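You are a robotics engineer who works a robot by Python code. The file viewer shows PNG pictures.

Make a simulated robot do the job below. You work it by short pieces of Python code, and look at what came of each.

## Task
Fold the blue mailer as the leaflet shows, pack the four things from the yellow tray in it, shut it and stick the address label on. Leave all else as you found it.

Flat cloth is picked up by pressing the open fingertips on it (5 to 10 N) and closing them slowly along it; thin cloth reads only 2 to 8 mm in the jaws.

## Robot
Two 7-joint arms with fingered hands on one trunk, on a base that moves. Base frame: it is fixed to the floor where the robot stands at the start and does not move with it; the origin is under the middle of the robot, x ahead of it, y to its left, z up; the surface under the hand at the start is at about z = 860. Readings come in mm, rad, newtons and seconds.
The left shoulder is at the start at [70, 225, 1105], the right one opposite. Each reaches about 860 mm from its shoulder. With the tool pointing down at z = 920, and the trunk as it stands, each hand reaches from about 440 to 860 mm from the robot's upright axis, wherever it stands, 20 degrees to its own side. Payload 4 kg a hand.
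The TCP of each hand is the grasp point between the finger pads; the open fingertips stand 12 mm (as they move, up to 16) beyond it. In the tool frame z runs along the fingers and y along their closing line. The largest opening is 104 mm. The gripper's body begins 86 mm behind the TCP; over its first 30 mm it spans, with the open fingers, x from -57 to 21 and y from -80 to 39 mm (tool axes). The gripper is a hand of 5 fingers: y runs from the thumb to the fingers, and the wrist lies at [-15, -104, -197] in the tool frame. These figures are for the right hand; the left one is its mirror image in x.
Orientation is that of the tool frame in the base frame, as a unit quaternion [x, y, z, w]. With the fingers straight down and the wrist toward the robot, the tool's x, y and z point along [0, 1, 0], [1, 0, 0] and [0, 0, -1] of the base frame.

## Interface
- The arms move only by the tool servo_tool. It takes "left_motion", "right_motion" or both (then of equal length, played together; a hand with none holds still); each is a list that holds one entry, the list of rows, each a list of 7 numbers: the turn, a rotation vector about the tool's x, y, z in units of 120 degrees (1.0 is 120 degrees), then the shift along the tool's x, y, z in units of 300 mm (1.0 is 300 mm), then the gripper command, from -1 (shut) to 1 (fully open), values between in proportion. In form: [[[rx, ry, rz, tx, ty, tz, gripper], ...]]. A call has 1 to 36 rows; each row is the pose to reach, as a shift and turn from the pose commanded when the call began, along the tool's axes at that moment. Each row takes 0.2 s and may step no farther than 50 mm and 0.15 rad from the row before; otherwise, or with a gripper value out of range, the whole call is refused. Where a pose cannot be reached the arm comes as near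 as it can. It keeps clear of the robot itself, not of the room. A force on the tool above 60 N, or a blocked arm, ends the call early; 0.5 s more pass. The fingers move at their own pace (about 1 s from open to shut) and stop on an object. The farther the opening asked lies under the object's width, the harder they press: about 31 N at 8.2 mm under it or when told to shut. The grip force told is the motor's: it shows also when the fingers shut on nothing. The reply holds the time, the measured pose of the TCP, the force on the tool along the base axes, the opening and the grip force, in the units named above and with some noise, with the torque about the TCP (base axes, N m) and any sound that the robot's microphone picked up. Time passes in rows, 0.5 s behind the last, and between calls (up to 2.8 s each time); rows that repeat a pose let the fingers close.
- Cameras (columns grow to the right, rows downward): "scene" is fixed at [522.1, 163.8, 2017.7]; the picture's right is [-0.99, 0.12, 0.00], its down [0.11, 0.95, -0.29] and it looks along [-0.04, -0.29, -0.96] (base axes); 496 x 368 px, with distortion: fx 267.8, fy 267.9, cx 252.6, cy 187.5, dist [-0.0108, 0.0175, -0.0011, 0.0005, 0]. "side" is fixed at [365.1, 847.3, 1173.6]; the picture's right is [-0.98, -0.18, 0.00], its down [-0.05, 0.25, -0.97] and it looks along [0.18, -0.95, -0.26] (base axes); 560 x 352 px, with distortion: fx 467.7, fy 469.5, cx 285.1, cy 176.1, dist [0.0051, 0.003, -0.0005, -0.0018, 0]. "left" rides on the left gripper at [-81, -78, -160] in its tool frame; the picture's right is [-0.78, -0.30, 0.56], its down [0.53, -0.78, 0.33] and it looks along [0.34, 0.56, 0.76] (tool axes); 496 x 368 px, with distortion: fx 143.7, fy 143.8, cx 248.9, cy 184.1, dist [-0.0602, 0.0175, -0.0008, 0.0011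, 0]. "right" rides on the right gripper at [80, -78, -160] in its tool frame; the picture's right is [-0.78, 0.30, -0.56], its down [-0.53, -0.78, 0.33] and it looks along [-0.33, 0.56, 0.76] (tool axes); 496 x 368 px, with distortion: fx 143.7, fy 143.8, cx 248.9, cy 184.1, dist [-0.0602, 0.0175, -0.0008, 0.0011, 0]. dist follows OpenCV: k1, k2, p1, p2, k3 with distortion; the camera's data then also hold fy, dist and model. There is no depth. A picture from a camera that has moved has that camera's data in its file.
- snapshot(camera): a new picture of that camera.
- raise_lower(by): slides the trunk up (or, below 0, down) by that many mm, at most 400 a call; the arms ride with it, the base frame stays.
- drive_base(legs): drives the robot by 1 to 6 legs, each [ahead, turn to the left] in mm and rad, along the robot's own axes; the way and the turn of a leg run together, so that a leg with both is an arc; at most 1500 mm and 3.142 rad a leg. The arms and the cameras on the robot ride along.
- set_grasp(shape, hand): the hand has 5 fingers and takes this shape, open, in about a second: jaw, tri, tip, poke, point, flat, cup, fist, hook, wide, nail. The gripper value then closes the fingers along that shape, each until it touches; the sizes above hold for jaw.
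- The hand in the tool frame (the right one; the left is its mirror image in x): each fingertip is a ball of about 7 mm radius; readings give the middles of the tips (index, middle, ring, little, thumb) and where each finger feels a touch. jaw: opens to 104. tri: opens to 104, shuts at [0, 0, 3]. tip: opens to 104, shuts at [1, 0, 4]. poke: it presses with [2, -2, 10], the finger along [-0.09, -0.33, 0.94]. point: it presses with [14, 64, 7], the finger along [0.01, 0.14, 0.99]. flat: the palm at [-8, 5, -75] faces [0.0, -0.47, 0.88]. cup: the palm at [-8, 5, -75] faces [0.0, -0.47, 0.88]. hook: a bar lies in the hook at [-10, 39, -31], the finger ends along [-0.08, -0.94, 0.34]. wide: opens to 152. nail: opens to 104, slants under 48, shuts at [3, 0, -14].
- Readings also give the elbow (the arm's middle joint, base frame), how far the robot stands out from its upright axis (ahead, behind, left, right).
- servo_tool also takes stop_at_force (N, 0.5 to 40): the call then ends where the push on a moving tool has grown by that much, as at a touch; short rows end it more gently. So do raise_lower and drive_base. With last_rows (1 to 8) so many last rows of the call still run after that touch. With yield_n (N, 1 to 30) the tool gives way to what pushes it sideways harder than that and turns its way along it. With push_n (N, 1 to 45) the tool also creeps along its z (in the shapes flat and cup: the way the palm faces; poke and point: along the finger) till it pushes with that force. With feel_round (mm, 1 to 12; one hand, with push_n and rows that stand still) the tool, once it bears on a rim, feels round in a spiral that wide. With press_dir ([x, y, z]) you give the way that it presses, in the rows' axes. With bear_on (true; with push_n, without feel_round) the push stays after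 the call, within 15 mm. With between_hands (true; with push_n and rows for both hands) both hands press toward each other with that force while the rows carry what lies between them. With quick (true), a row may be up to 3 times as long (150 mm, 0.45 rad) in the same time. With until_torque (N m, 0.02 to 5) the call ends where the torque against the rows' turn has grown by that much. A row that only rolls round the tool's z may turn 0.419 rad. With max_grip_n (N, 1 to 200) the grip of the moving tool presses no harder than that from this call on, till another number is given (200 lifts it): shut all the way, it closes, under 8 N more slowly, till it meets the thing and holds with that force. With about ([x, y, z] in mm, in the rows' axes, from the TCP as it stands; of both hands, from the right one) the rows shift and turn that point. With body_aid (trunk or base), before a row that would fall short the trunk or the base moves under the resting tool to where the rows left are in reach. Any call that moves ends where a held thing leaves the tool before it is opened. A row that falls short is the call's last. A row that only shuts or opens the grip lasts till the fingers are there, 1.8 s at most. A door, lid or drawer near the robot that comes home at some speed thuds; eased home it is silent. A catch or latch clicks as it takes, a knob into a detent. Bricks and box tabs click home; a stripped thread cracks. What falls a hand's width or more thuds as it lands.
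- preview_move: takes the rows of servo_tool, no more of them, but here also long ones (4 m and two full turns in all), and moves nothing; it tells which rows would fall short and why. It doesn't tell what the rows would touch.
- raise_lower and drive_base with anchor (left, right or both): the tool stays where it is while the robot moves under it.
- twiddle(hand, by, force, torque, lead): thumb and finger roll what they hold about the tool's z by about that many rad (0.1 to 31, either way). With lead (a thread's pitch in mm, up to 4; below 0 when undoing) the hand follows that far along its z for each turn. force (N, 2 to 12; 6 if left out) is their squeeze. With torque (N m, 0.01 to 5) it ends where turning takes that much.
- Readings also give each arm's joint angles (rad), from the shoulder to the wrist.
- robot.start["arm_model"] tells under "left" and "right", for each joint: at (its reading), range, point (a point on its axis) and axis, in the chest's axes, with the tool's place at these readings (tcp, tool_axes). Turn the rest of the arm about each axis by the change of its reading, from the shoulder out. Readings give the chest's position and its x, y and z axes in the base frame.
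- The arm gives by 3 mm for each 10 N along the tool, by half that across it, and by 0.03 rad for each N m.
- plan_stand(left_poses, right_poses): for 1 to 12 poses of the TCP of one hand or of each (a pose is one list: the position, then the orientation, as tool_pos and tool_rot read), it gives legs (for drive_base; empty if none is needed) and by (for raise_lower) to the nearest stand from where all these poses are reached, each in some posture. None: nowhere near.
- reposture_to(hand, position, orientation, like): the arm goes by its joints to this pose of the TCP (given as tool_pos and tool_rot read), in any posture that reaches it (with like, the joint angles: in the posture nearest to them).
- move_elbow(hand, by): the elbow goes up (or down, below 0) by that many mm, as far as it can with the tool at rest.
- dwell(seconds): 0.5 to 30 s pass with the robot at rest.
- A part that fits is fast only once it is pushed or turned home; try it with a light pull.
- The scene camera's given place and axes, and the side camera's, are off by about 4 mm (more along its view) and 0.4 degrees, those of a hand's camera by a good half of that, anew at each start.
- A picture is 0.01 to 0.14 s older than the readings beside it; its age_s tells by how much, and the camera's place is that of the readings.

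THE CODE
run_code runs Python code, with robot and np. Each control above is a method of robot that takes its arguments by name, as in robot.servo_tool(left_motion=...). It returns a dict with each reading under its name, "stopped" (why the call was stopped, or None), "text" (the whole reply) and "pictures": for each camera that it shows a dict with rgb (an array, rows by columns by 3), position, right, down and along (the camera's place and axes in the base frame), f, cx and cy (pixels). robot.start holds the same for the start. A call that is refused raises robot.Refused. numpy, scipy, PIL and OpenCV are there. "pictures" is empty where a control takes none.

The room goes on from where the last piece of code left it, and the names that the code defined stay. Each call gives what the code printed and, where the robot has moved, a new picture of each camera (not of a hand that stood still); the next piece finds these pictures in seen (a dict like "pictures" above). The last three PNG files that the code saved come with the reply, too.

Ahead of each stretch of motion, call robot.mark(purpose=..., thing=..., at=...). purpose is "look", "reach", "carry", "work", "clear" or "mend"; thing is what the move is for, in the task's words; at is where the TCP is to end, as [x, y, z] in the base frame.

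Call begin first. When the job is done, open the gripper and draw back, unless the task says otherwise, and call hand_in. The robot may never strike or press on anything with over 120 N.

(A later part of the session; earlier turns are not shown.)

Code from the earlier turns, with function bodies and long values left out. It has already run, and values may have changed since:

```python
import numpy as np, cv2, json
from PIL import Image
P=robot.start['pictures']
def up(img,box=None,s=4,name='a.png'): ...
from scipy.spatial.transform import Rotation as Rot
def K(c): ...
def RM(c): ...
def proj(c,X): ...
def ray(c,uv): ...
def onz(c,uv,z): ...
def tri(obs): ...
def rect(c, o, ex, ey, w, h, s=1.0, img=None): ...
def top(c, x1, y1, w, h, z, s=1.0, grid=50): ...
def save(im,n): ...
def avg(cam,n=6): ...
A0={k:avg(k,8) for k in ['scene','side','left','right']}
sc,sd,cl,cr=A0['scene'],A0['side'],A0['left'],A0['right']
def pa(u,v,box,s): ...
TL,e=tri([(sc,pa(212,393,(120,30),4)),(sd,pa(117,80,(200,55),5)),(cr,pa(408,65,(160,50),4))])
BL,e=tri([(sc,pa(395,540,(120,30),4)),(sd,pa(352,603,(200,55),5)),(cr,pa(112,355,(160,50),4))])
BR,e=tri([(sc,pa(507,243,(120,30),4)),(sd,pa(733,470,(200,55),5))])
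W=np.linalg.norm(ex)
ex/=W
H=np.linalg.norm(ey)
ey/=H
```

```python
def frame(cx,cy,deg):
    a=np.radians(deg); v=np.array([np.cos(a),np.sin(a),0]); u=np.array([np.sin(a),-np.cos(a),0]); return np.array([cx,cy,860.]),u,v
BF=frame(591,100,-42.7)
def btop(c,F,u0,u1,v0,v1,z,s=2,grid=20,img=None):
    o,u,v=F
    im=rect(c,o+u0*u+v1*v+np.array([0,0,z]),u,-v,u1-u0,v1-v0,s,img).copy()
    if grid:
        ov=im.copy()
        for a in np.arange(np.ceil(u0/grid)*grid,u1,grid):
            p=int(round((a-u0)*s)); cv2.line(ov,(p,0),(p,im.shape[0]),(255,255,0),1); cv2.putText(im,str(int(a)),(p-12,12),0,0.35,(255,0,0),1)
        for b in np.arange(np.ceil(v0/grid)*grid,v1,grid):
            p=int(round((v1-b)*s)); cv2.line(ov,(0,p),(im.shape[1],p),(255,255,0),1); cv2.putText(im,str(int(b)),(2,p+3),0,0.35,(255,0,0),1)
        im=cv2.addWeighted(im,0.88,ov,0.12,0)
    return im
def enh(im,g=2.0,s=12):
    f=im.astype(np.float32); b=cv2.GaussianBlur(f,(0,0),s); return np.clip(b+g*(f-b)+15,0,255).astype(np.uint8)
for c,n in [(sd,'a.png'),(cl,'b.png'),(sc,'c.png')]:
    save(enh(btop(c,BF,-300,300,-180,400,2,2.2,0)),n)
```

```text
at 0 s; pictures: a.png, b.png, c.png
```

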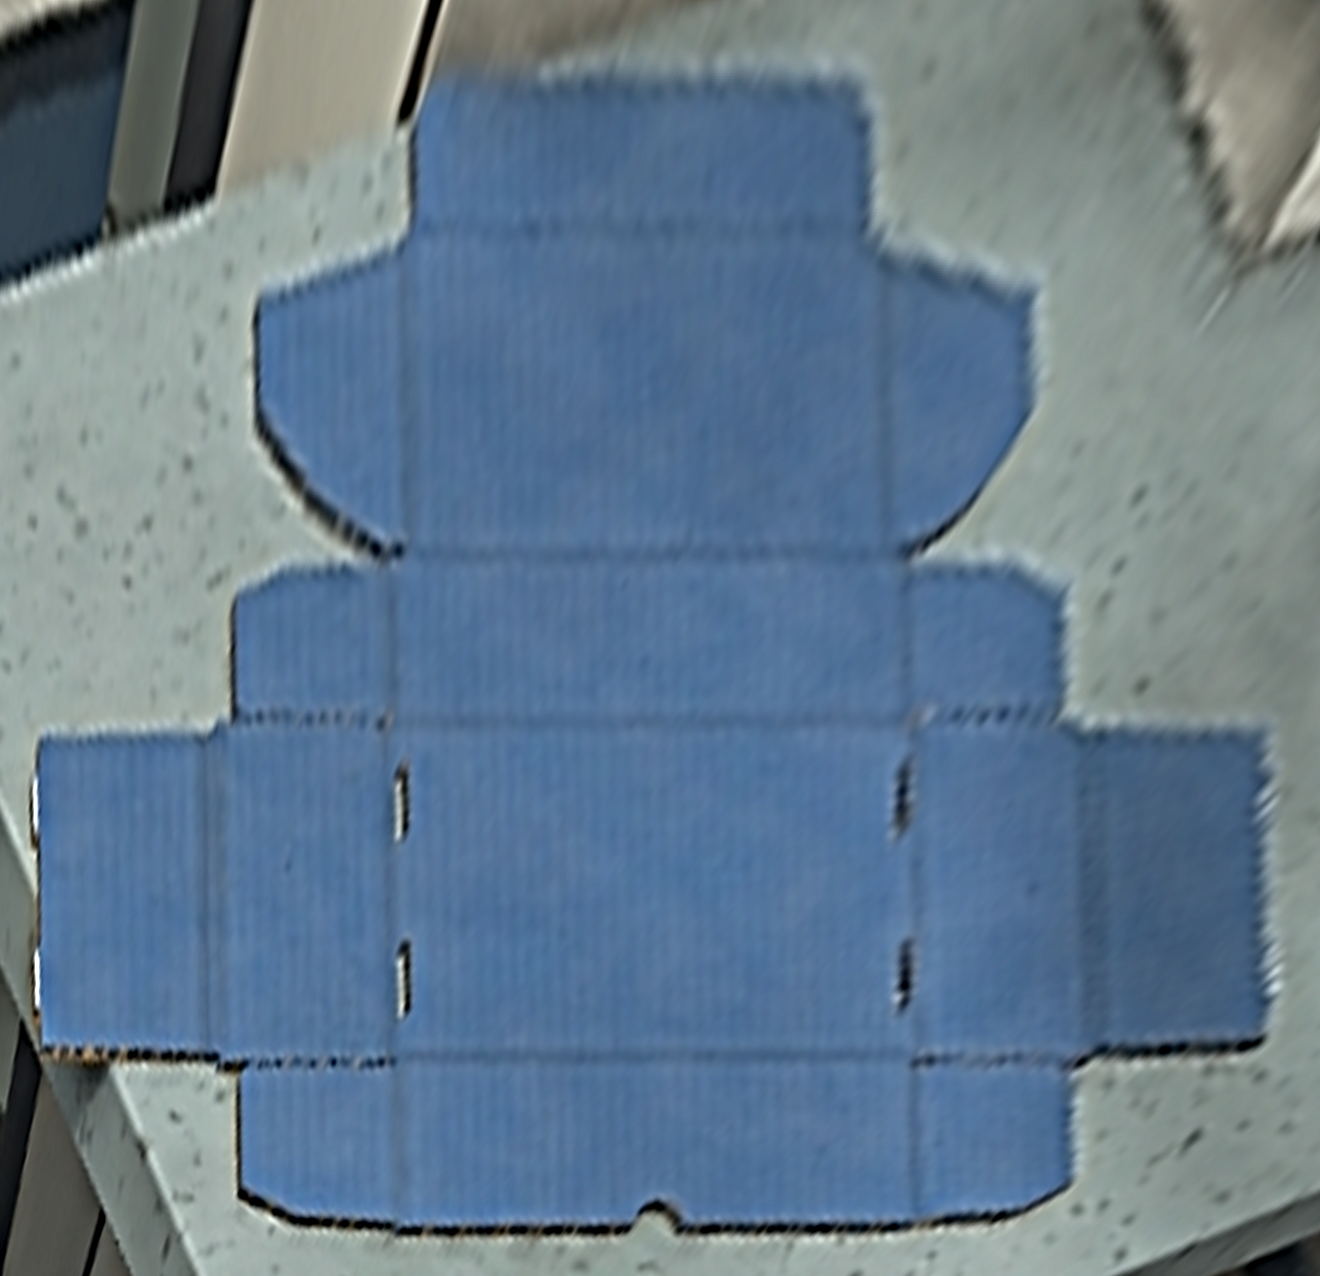

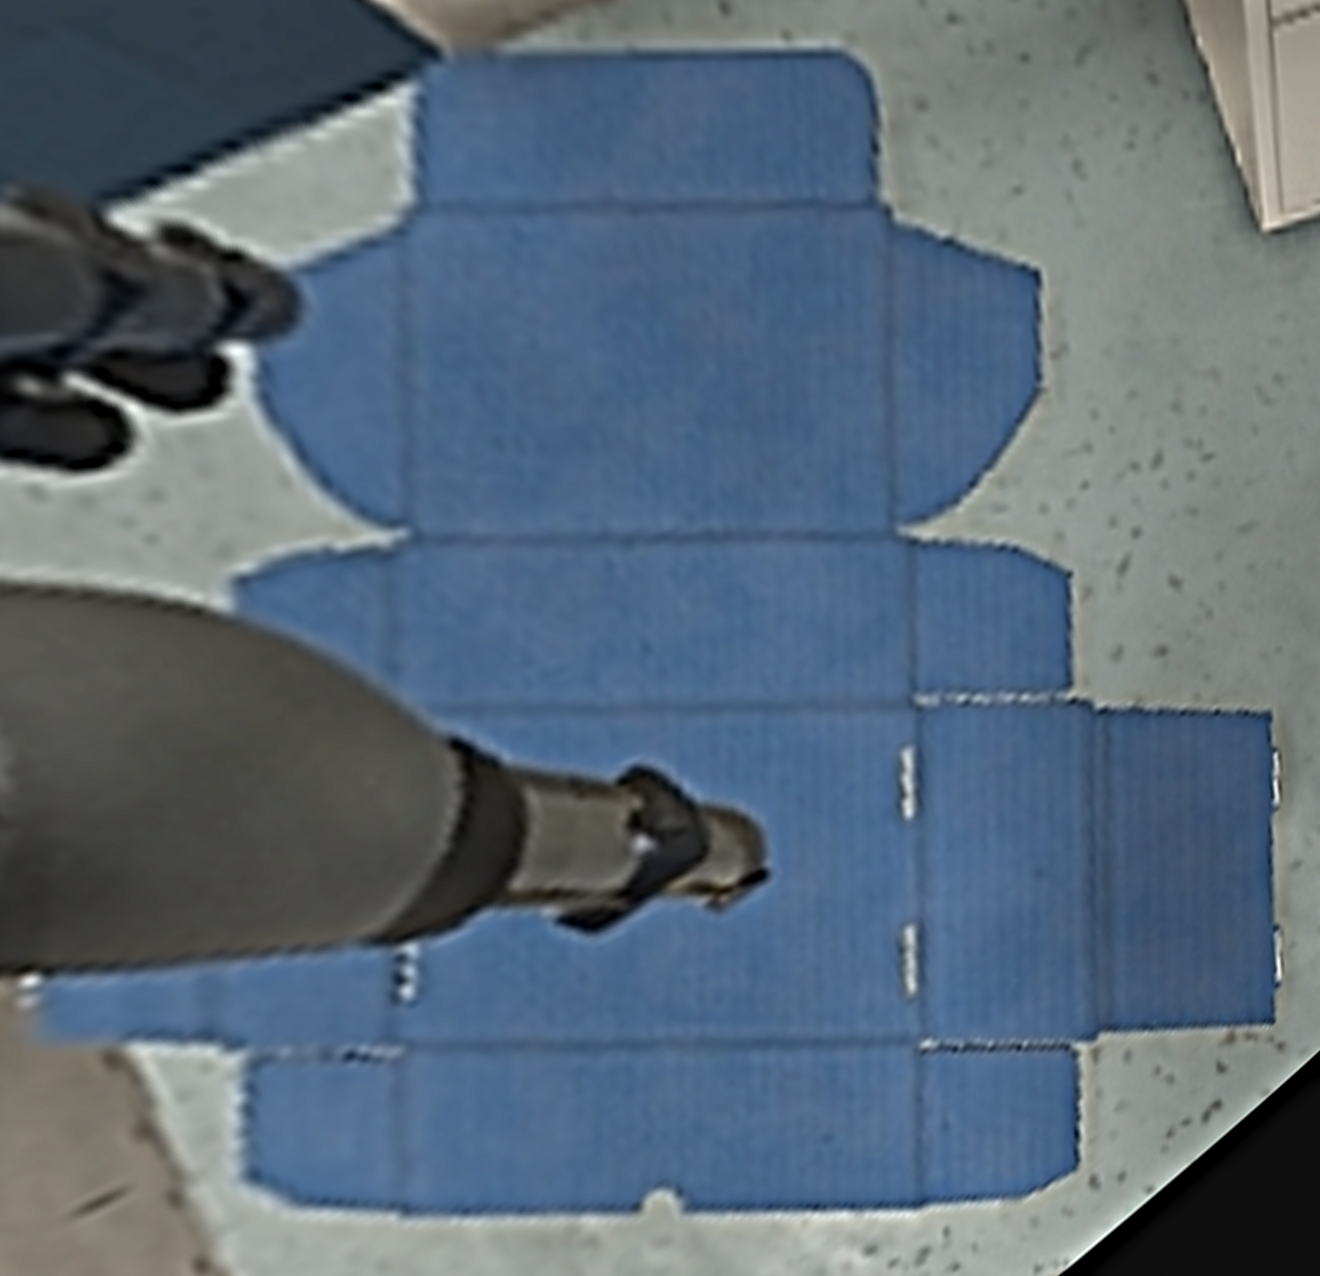

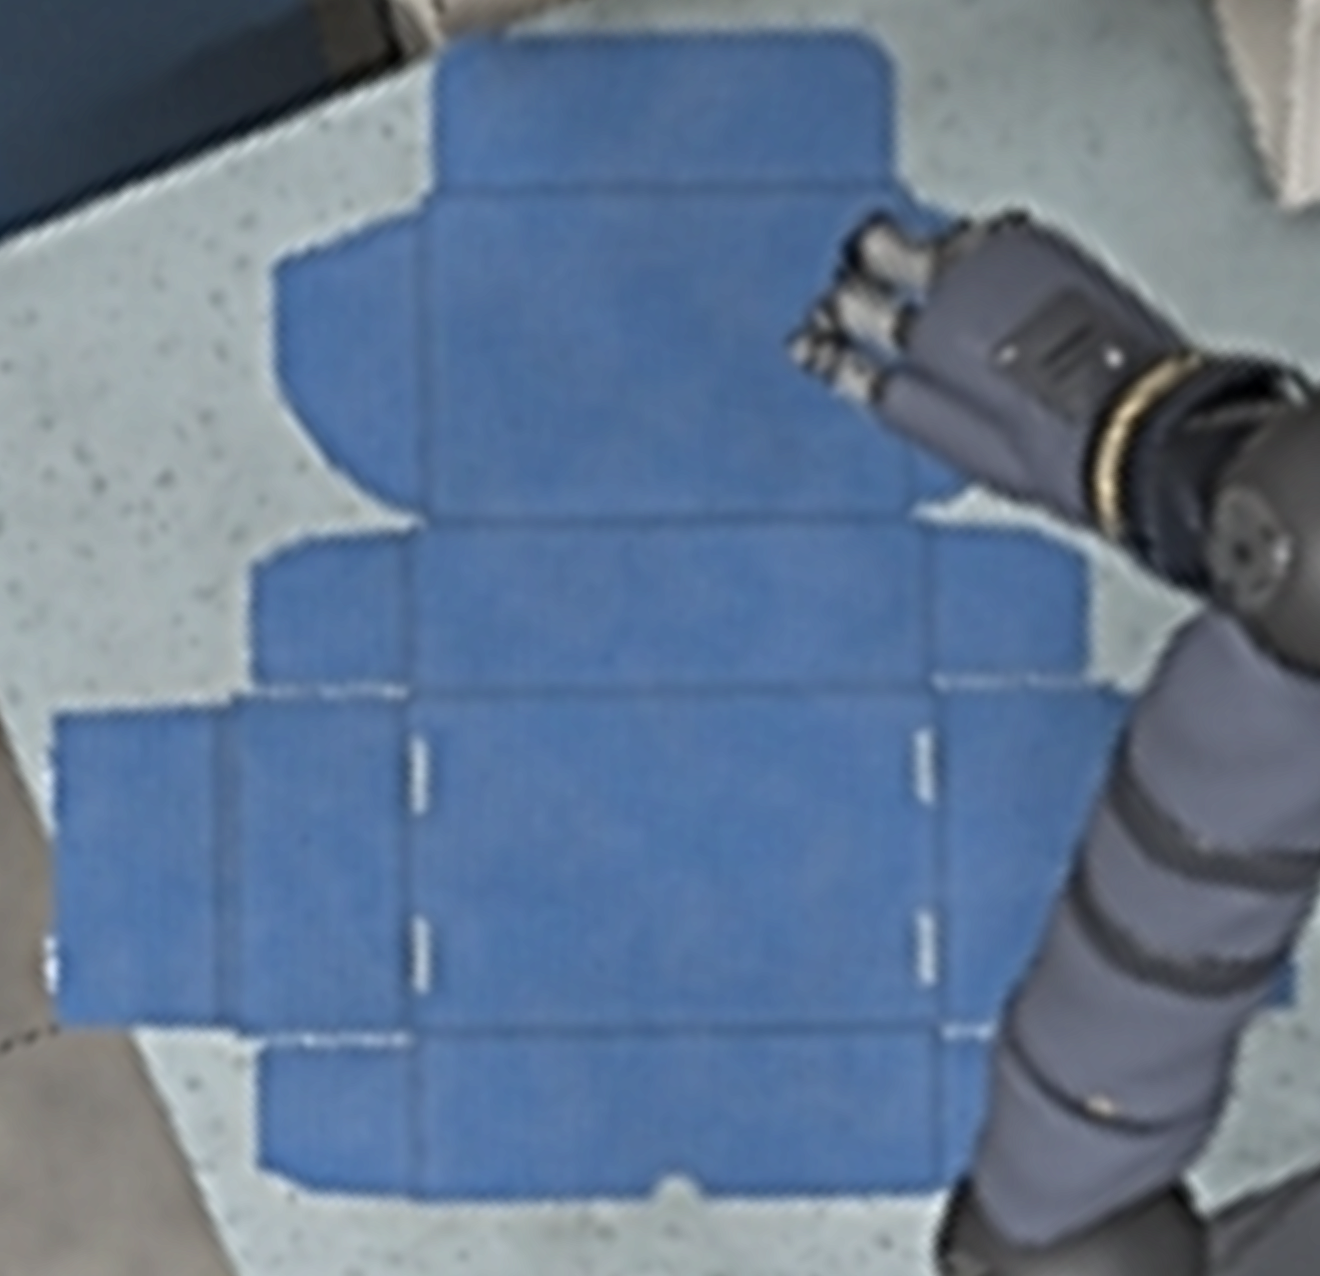

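```python
up(sd['rgb'],(40,215,230,320),7,'a.png')
up(sd['rgb'],(200,175,390,290),7,'b.png')
up(cl['rgb'],(180,140,400,368),5,'c.png')
```

```text
at 0 s; pictures: a.png, b.png, c.png
```

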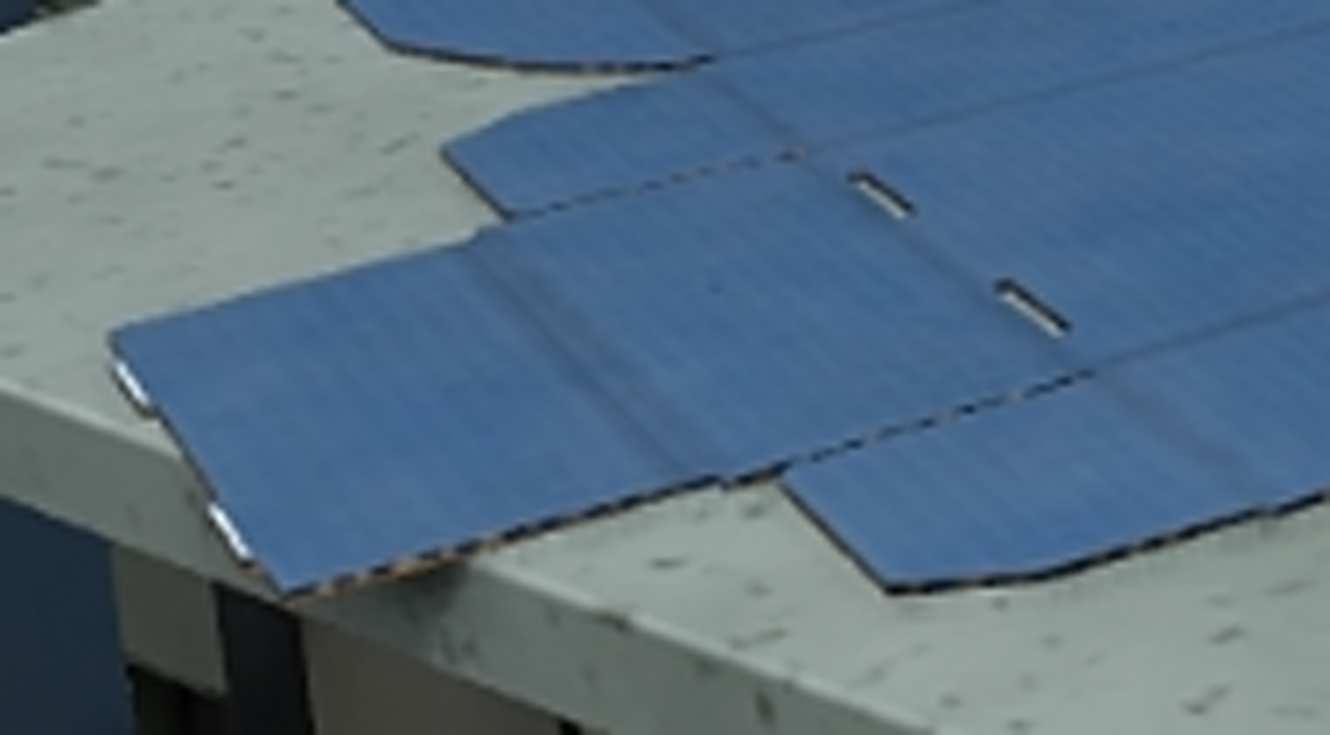

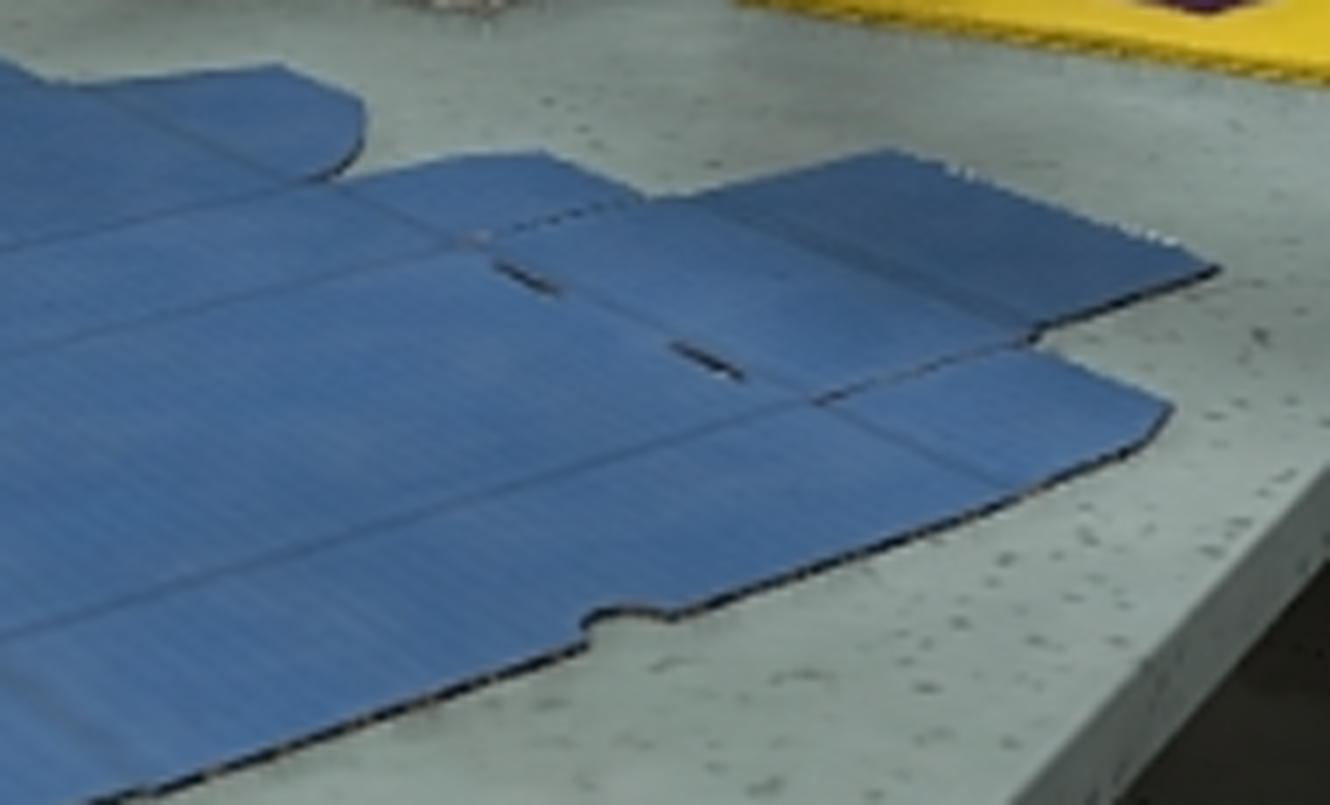

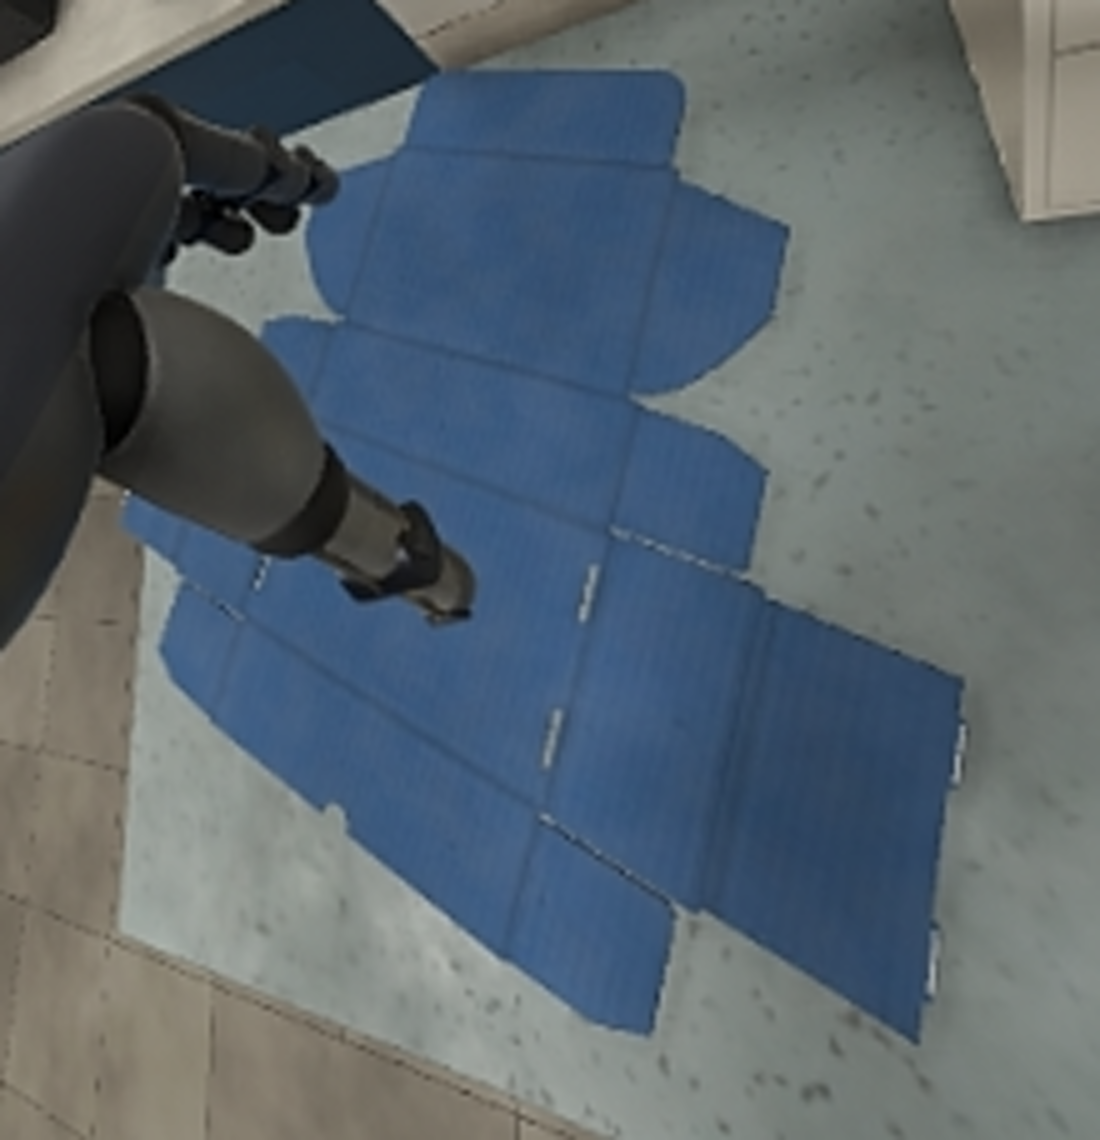

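```python
up(sd['rgb'],(200,0,300,80),12,'a.png')
up(cl['rgb'],(195,150,290,280),9,'b.png')
up(sd['rgb'],(345,0,425,80),12,'c.png')
print([a for a in dir(robot) if not a.startswith('_')])
```

```text
['Refused', 'start']
at 0 s; pictures: a.png, b.png, c.png
```

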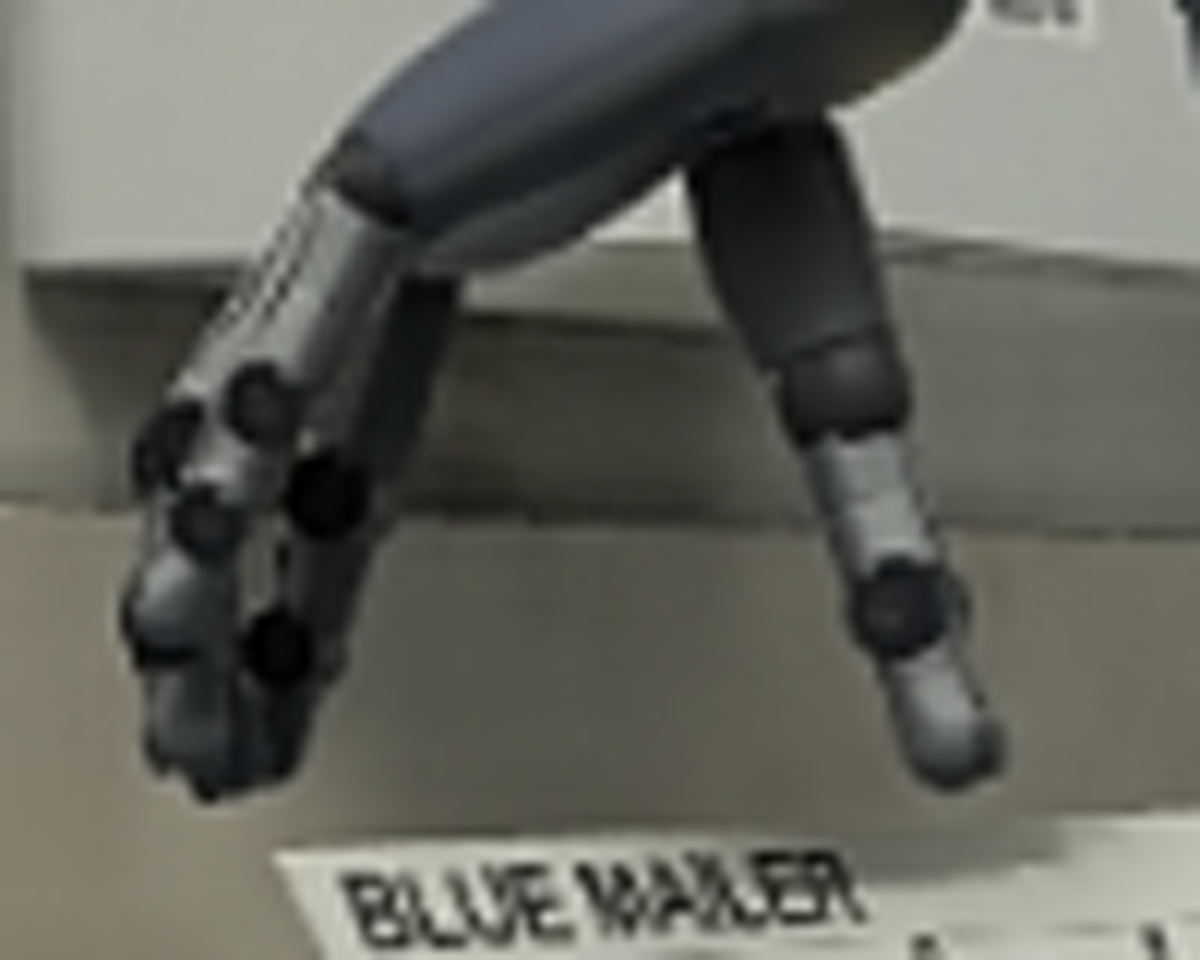

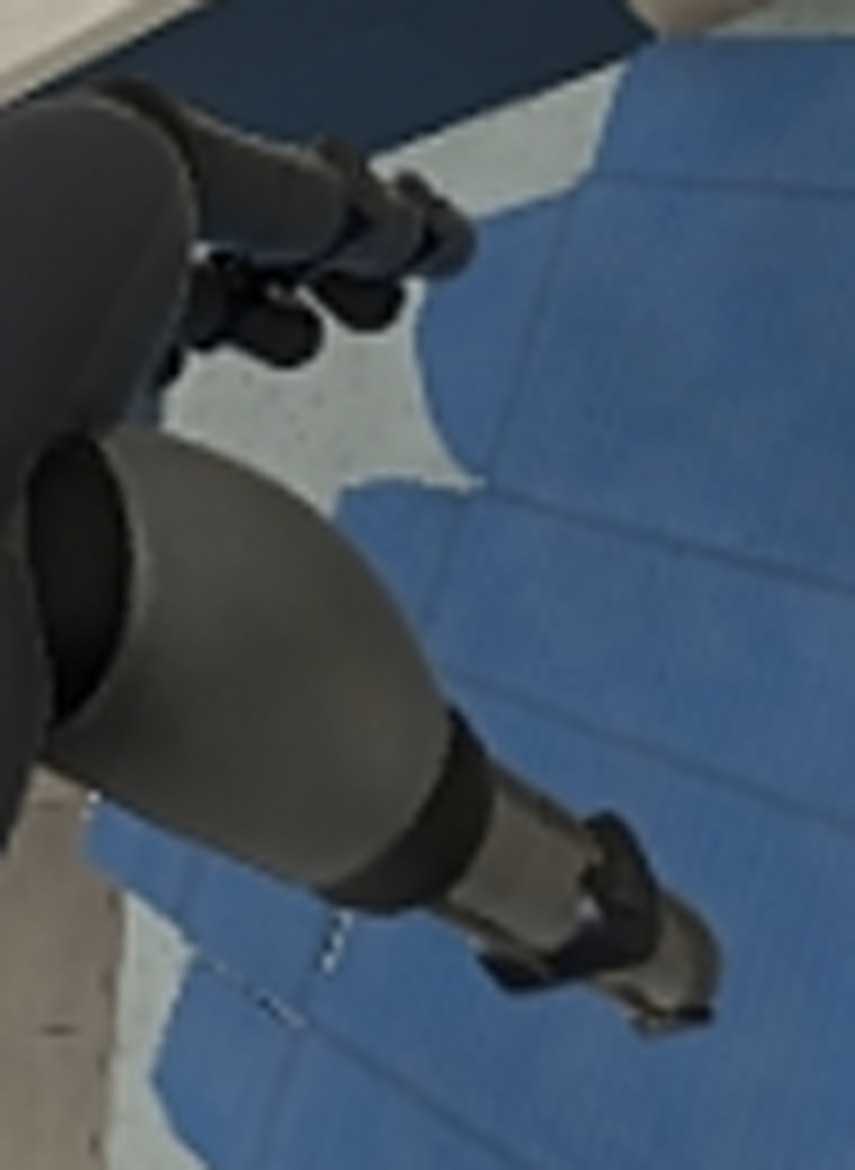

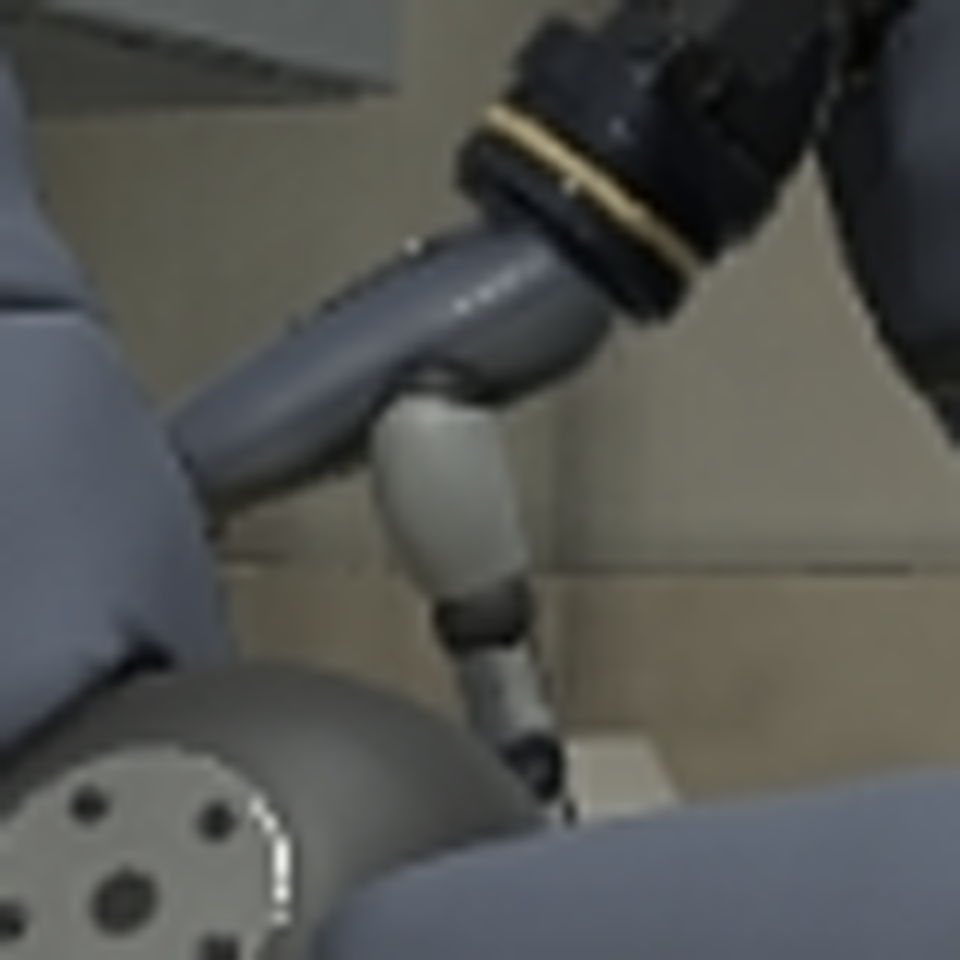

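```python
S=robot.start
def RQ(q): return Rot.from_quat(q).as_matrix()
pL=np.array(S['left_tool_pos']); RL=RQ(S['left_tool_rot'])
def toolview(c,p,R,x,n,s=4):
    # plane tool x = const; picture right = -y, down = +z
    im=rect(c,p+R@np.array([x,110,-250]),-R[:,1],R[:,2],290,280,s).copy()
    for y in range(-180,111,20):
        u=int((110-y)*s); cv2.line(im,(u,0),(u,im.shape[0]),(90,90,0),1); cv2.putText(im,str(y),(u+2,12),0,0.4,(255,0,0),1)
    for z in range(-240,31,20):
        v=int((z+250)*s); cv2.line(im,(0,v),(im.shape[1],v),(90,90,0),1); cv2.putText(im,str(z),(2,v-2),0,0.4,(255,0,0),1)
    save(im,n)
toolview(sd,pL,RL,5,'a.png')
save(top(sc,1100,600,1400,1000,860,1.0,100),'b.png')
up(sd['rgb'],None,2,'c.png')
```

```text
at 0 s; pictures: a.png, b.png, c.png
```

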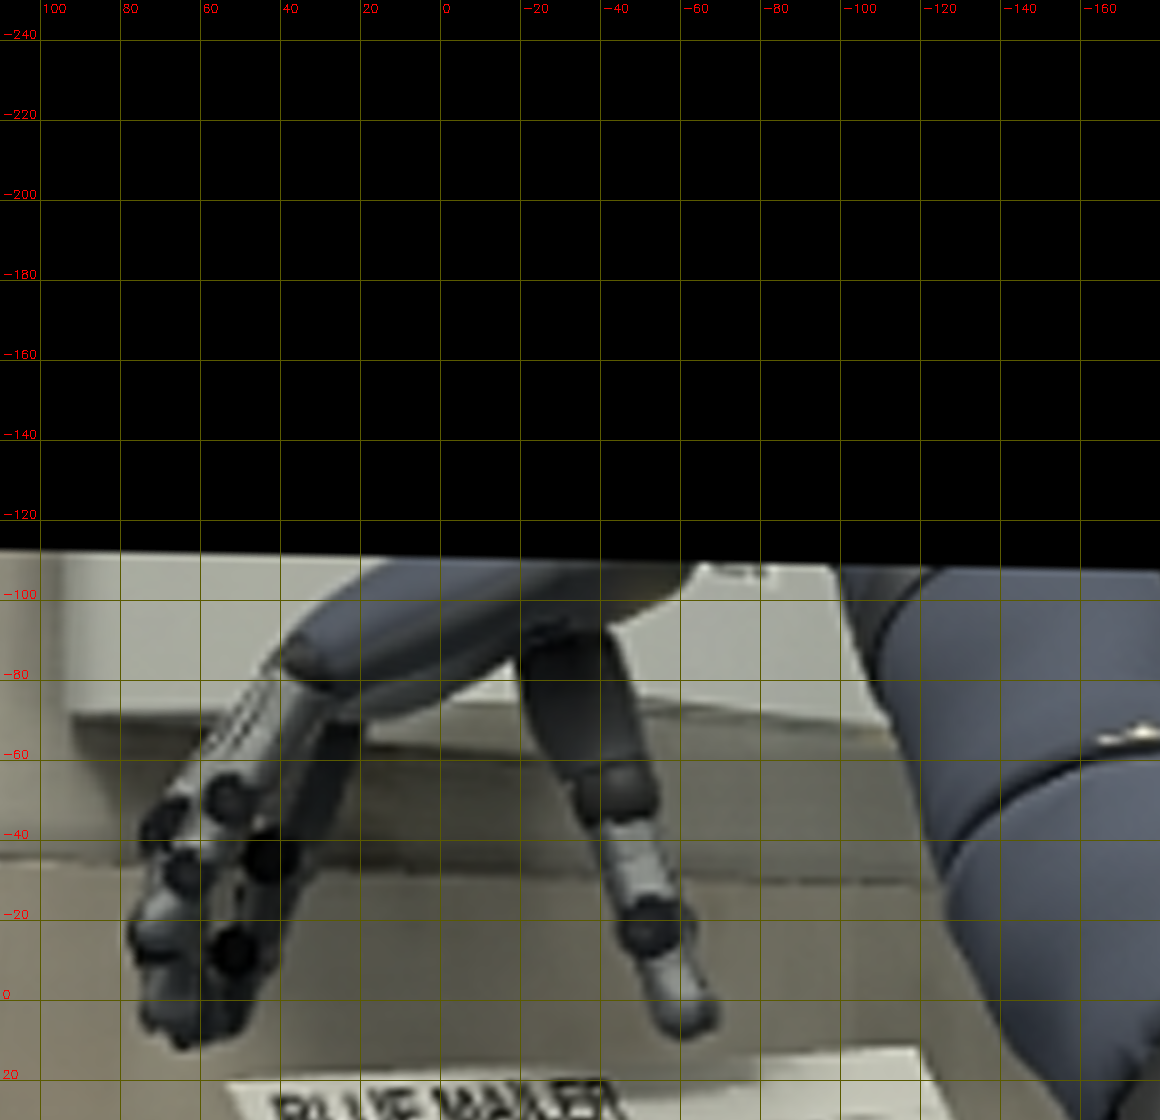

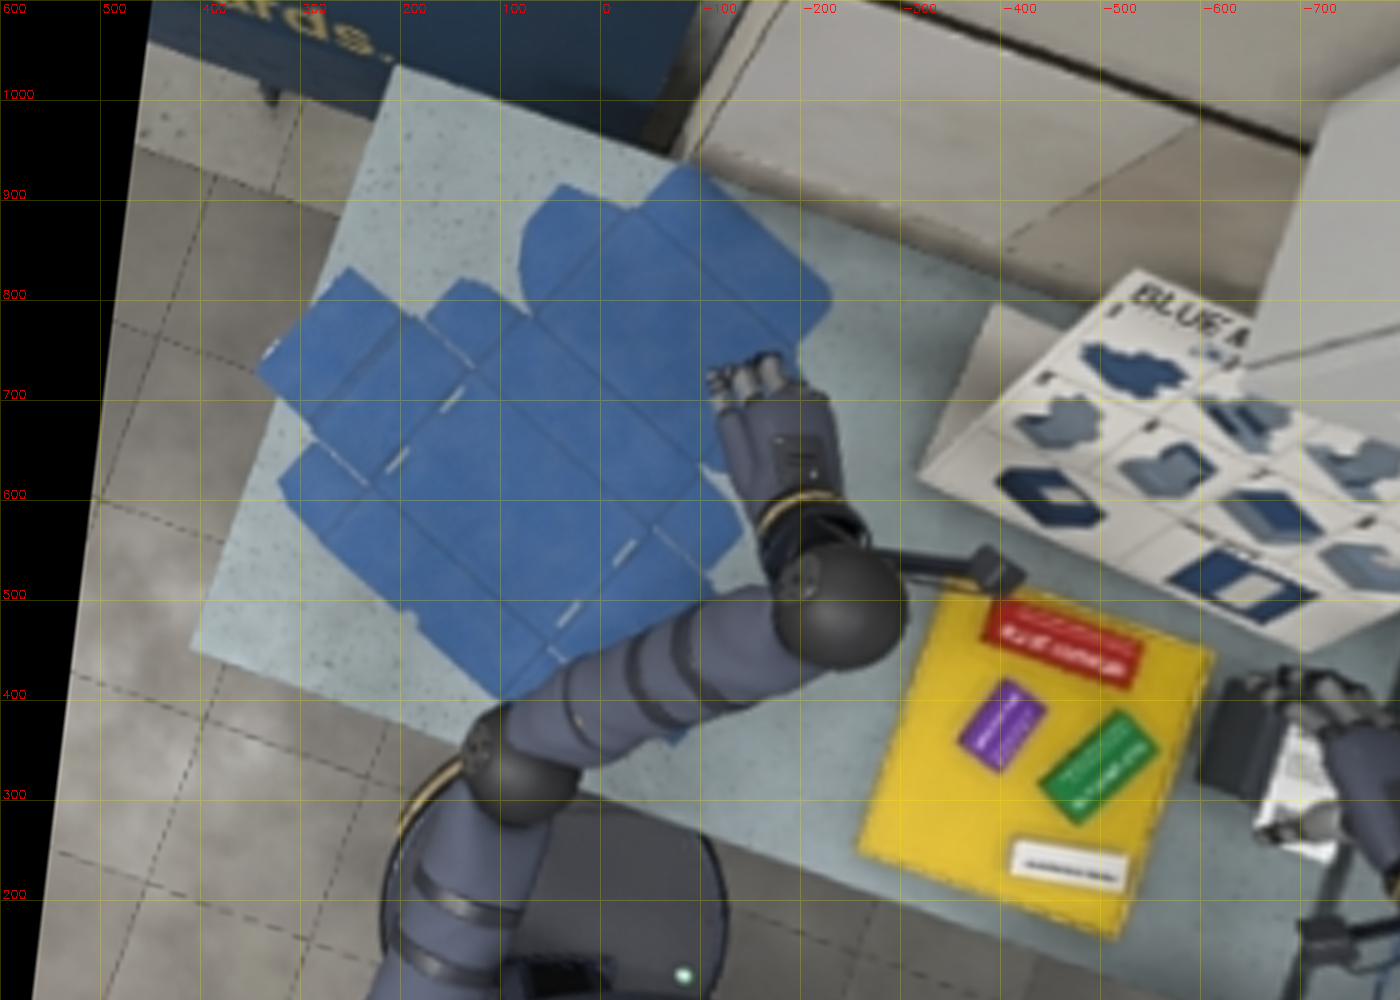

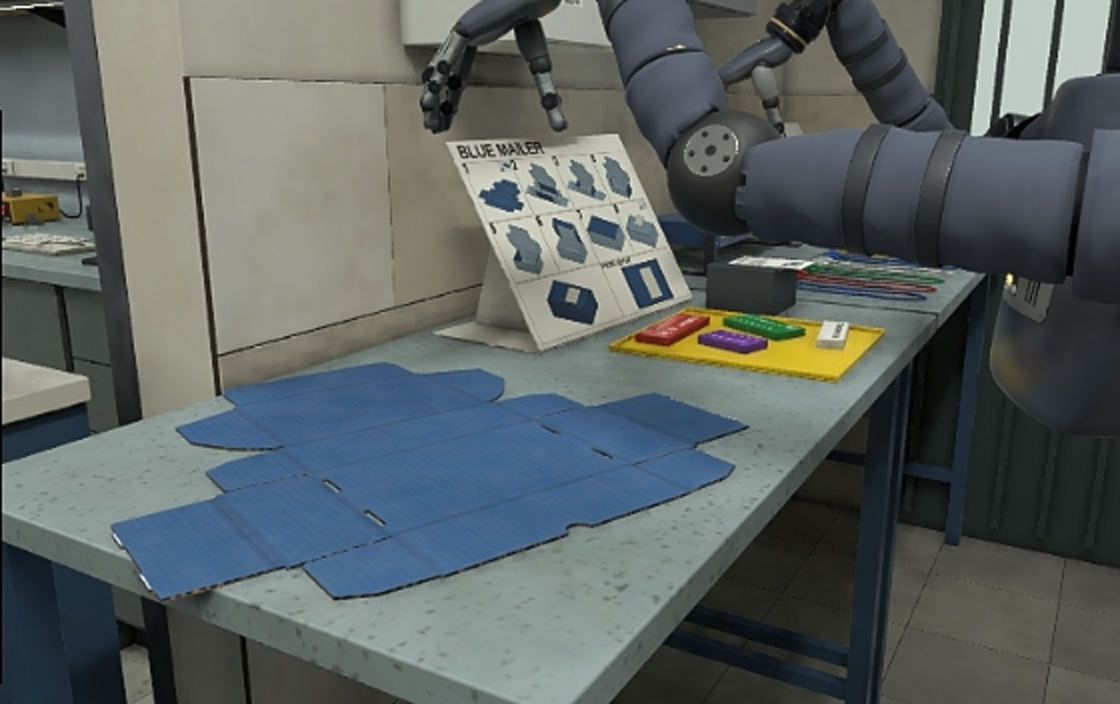

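```python
AM=S['arm_model']
def rv(v): return Rot.from_rotvec(v).as_matrix()
def rodr(a,t):
    Kx=np.array([[0,-a[2],a[1]],[a[2],0,-a[0]],[-a[1],a[0],0]]); return np.eye(3)+np.sin(t)*Kx+(1-np.cos(t))*Kx@Kx
ARM={h:dict(q0=np.array(AM[h]['at']),rng=np.array(AM[h]['range']),pt=np.array(AM[h]['point']),ax=np.array(AM[h]['axis'])/np.linalg.norm(AM[h]['axis'],axis=1)[:,None],tcp=np.array(AM[h]['tcp']),R=Rot.from_matrix(np.array(AM[h]['tool_axes']).T).as_matrix()) for h in ['left','right']}
def fk(h,q):
    A=ARM[h]; R=np.eye(3); t=np.zeros(3); pts=[];axs=[]
    for i in range(7):
        p=R@A['pt'][i]+t; a=R@A['ax'][i]; pts.append(p); axs.append(a)
        Q=rodr(a,q[i]-A['q0'][i]); R=Q@R; t=Q@(t-p)+p
    return R@A['tcp']+t,R@A['R'],np.array(pts),np.array(axs)
def ik(h,p,R,q,it=60,center=0.02):
    A=ARM[h]; q=np.array(q,float); lo,hi=A['rng'].T; mid=(lo+hi)/2; hw=(hi-lo)/2
    for k in range(it):
        pp,RR,pts,axs=fk(h,q)
        e=np.r_[(p-pp)/300,Rot.from_matrix(R@RR.T).as_rotvec()]
        J=np.r_[np.cross(axs,pp-pts).T/300,axs.T]
        Ji=J.T@np.linalg.inv(J@J.T+1e-3*np.eye(6))
        n=np.linalg.norm(e)
        if n>0.4: e=e*0.4/n
        x=(q-mid)/hw
        dq=Ji@e+(np.eye(7)-Ji@J)@(-center*10*x**5*(k<it-5))
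        q=np.clip(q+dq,lo,hi)
        if n<1e-3 and (center==0 or k>12): break
    pp,RR,pts,axs=fk(h,q)
    return q,np.linalg.norm(p-pp),np.linalg.norm(Rot.from_matrix(R@RR.T).as_rotvec()),np.min(np.minimum(q-lo,hi-q)),pts
for h in ARM:
    p,R,pts,axs=fk(h,ARM[h]['q0']); print(h,np.linalg.norm(pts[3]-pts[1]),np.linalg.norm(pts[5]-pts[3]),np.linalg.norm(p-pts[5]))
# blank model: panel -> (parent, hinge point, hinge dir (valley positive), polygon)
def mir(P): return [(-a,b) for a,b in P]
HU,HV=119,76.3
PAN={'base':(None,None,None,[(-HU,-HV),(HU,-HV),(HU,HV),(-HU,HV)]),
 'front':('base',(0,-HV),(-1,0),[(-117,-HV),(117,-HV),(117,-152.5),(10,-152.5),(7,-145),(0,-142.5),(-7,-145),(-10,-152.5),(-117,-152.5)]),
 'back':('base',(0,HV),(1,0),[(-117,HV),(117,HV),(117,153),(-117,153)]),
 'lid':('back',(0,153),(1,0),[(-110,153),(110,153),(110,303.5),(-110,303.5)]),
 'tuck':('lid',(0,303.5),(1,0),[(-105,303.5),(105,303.5),(104,360),(99,370),(90,374),(-90,374),(-99,370),(-104,360)])}
for s,n in [(1,'R'),(-1,'L')]:
    f=(lambda P:P) if s>0 else mir
    PAN['ef'+n]=('front',(117*s,0),(0,-s),f([(117,-79),(190,-79),(190,-135),(165,-149),(117,-149)]))
    PAN['eb'+n]=('back',(117*s,0),(0,-s),f([(117,79),(190,79),(190,135),(165,149),(117,149)]))
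    PAN['wing'+n]=('lid',(110*s,0),(0,-s),f([(110,157),(122,158),(140,168),(160,192),(176.5,221),(176.5,272),(110,295)]))
    PAN['side'+n]=('base',(HU*s,0),(0,-s),f([(HU,-76),(197,-76),(197,76),(HU,76)]))
    PAN['spine'+n]=('side'+n,(197*s,0),(0,-s),f([(197,-74),(204,-74),(204,74),(197,74)]))
    PAN['inner'+n]=('spine'+n,(204*s,0),(0,-s),f([(204,-72),(279,-71),(279,-54),(282,-53),(282,-28),(279,-27),(279,27),(282,28),(282,53),(279,54),(279,71),(204,72)]))
ZT=860.
def BT(cx,cy,deg):
    o,u,v=frame(cx,cy,deg); return np.array([cx,cy,ZT]),np.c_[u,v,[0,0,1.]]
def ptf(name,ang):
    par,hp,hd,_=PAN[name]
    if par is None: return np.eye(3),np.array([0,0,1.])
    R,t=ptf(par,ang); Q=rodr(np.r_[hd,0.],np.radians(ang.get(name,0))); p=np.r_[hp,0.]
    return R@Q,R@(p-Q@p)+t
def polys(B,ang):
    o,M=B; out={}
    for n in PAN:
        R,t=ptf(n,ang); P=np.c_[np.array(PAN[n][3],float),np.zeros(len(PAN[n][3]))]
        out[n]=(P@R.T+t)@M.T+o
    return out
def overlay(c,B,ang,box=None,s=3,name='a.png',extra=None,col=(255,255,0),dz=1):
    img=c['rgb']; x0=y0=0
    if box is not None: x0,y0,x1,y1=box; img=img[y0:y1,x0:x1]
    im=cv2.resize(img,None,fx=s,fy=s,interpolation=cv2.INTER_CUBIC); ov=im.copy()
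    L=[P+[0,0,dz] for P in polys(B,ang).values()] if B is not None else []
    for P in L+(extra or []):
        Q=np.concatenate([np.linspace(P[i],P[(i+1)%len(P)],6) for i in range(len(P))])
        uv=(proj(c,Q)-[x0,y0]+.5)*s-.5
        if np.abs(uv).max()<8000: cv2.polylines(ov,[np.round(uv*16).astype(np.int32)],False,col,1,cv2.LINE_AA,4)
    im=cv2.addWeighted(im,0.4,ov,0.6,0)
    if name: save(im,name)
    return im
o,u,v=BF; c0=o-1*u+2*v; B0=BT(c0[0],c0[1],-41.8); print(c0)
overlay(cl,B0,{},(180,140,400,368),5,'a.png'); overlay(sd,B0,{},(40,170,390,320),4,'b.png'); overlay(cr,B0,{},(0,0,220,160),5,'c.png')
```

```text
left 330.584058901817 310.69840681921755 223.71557835787831
right 330.607758529651 310.62701105988833 223.6408057578044
[593.14798886  99.37859526 860.        ]
at 0 s; pictures: a.png, b.png, c.png
```

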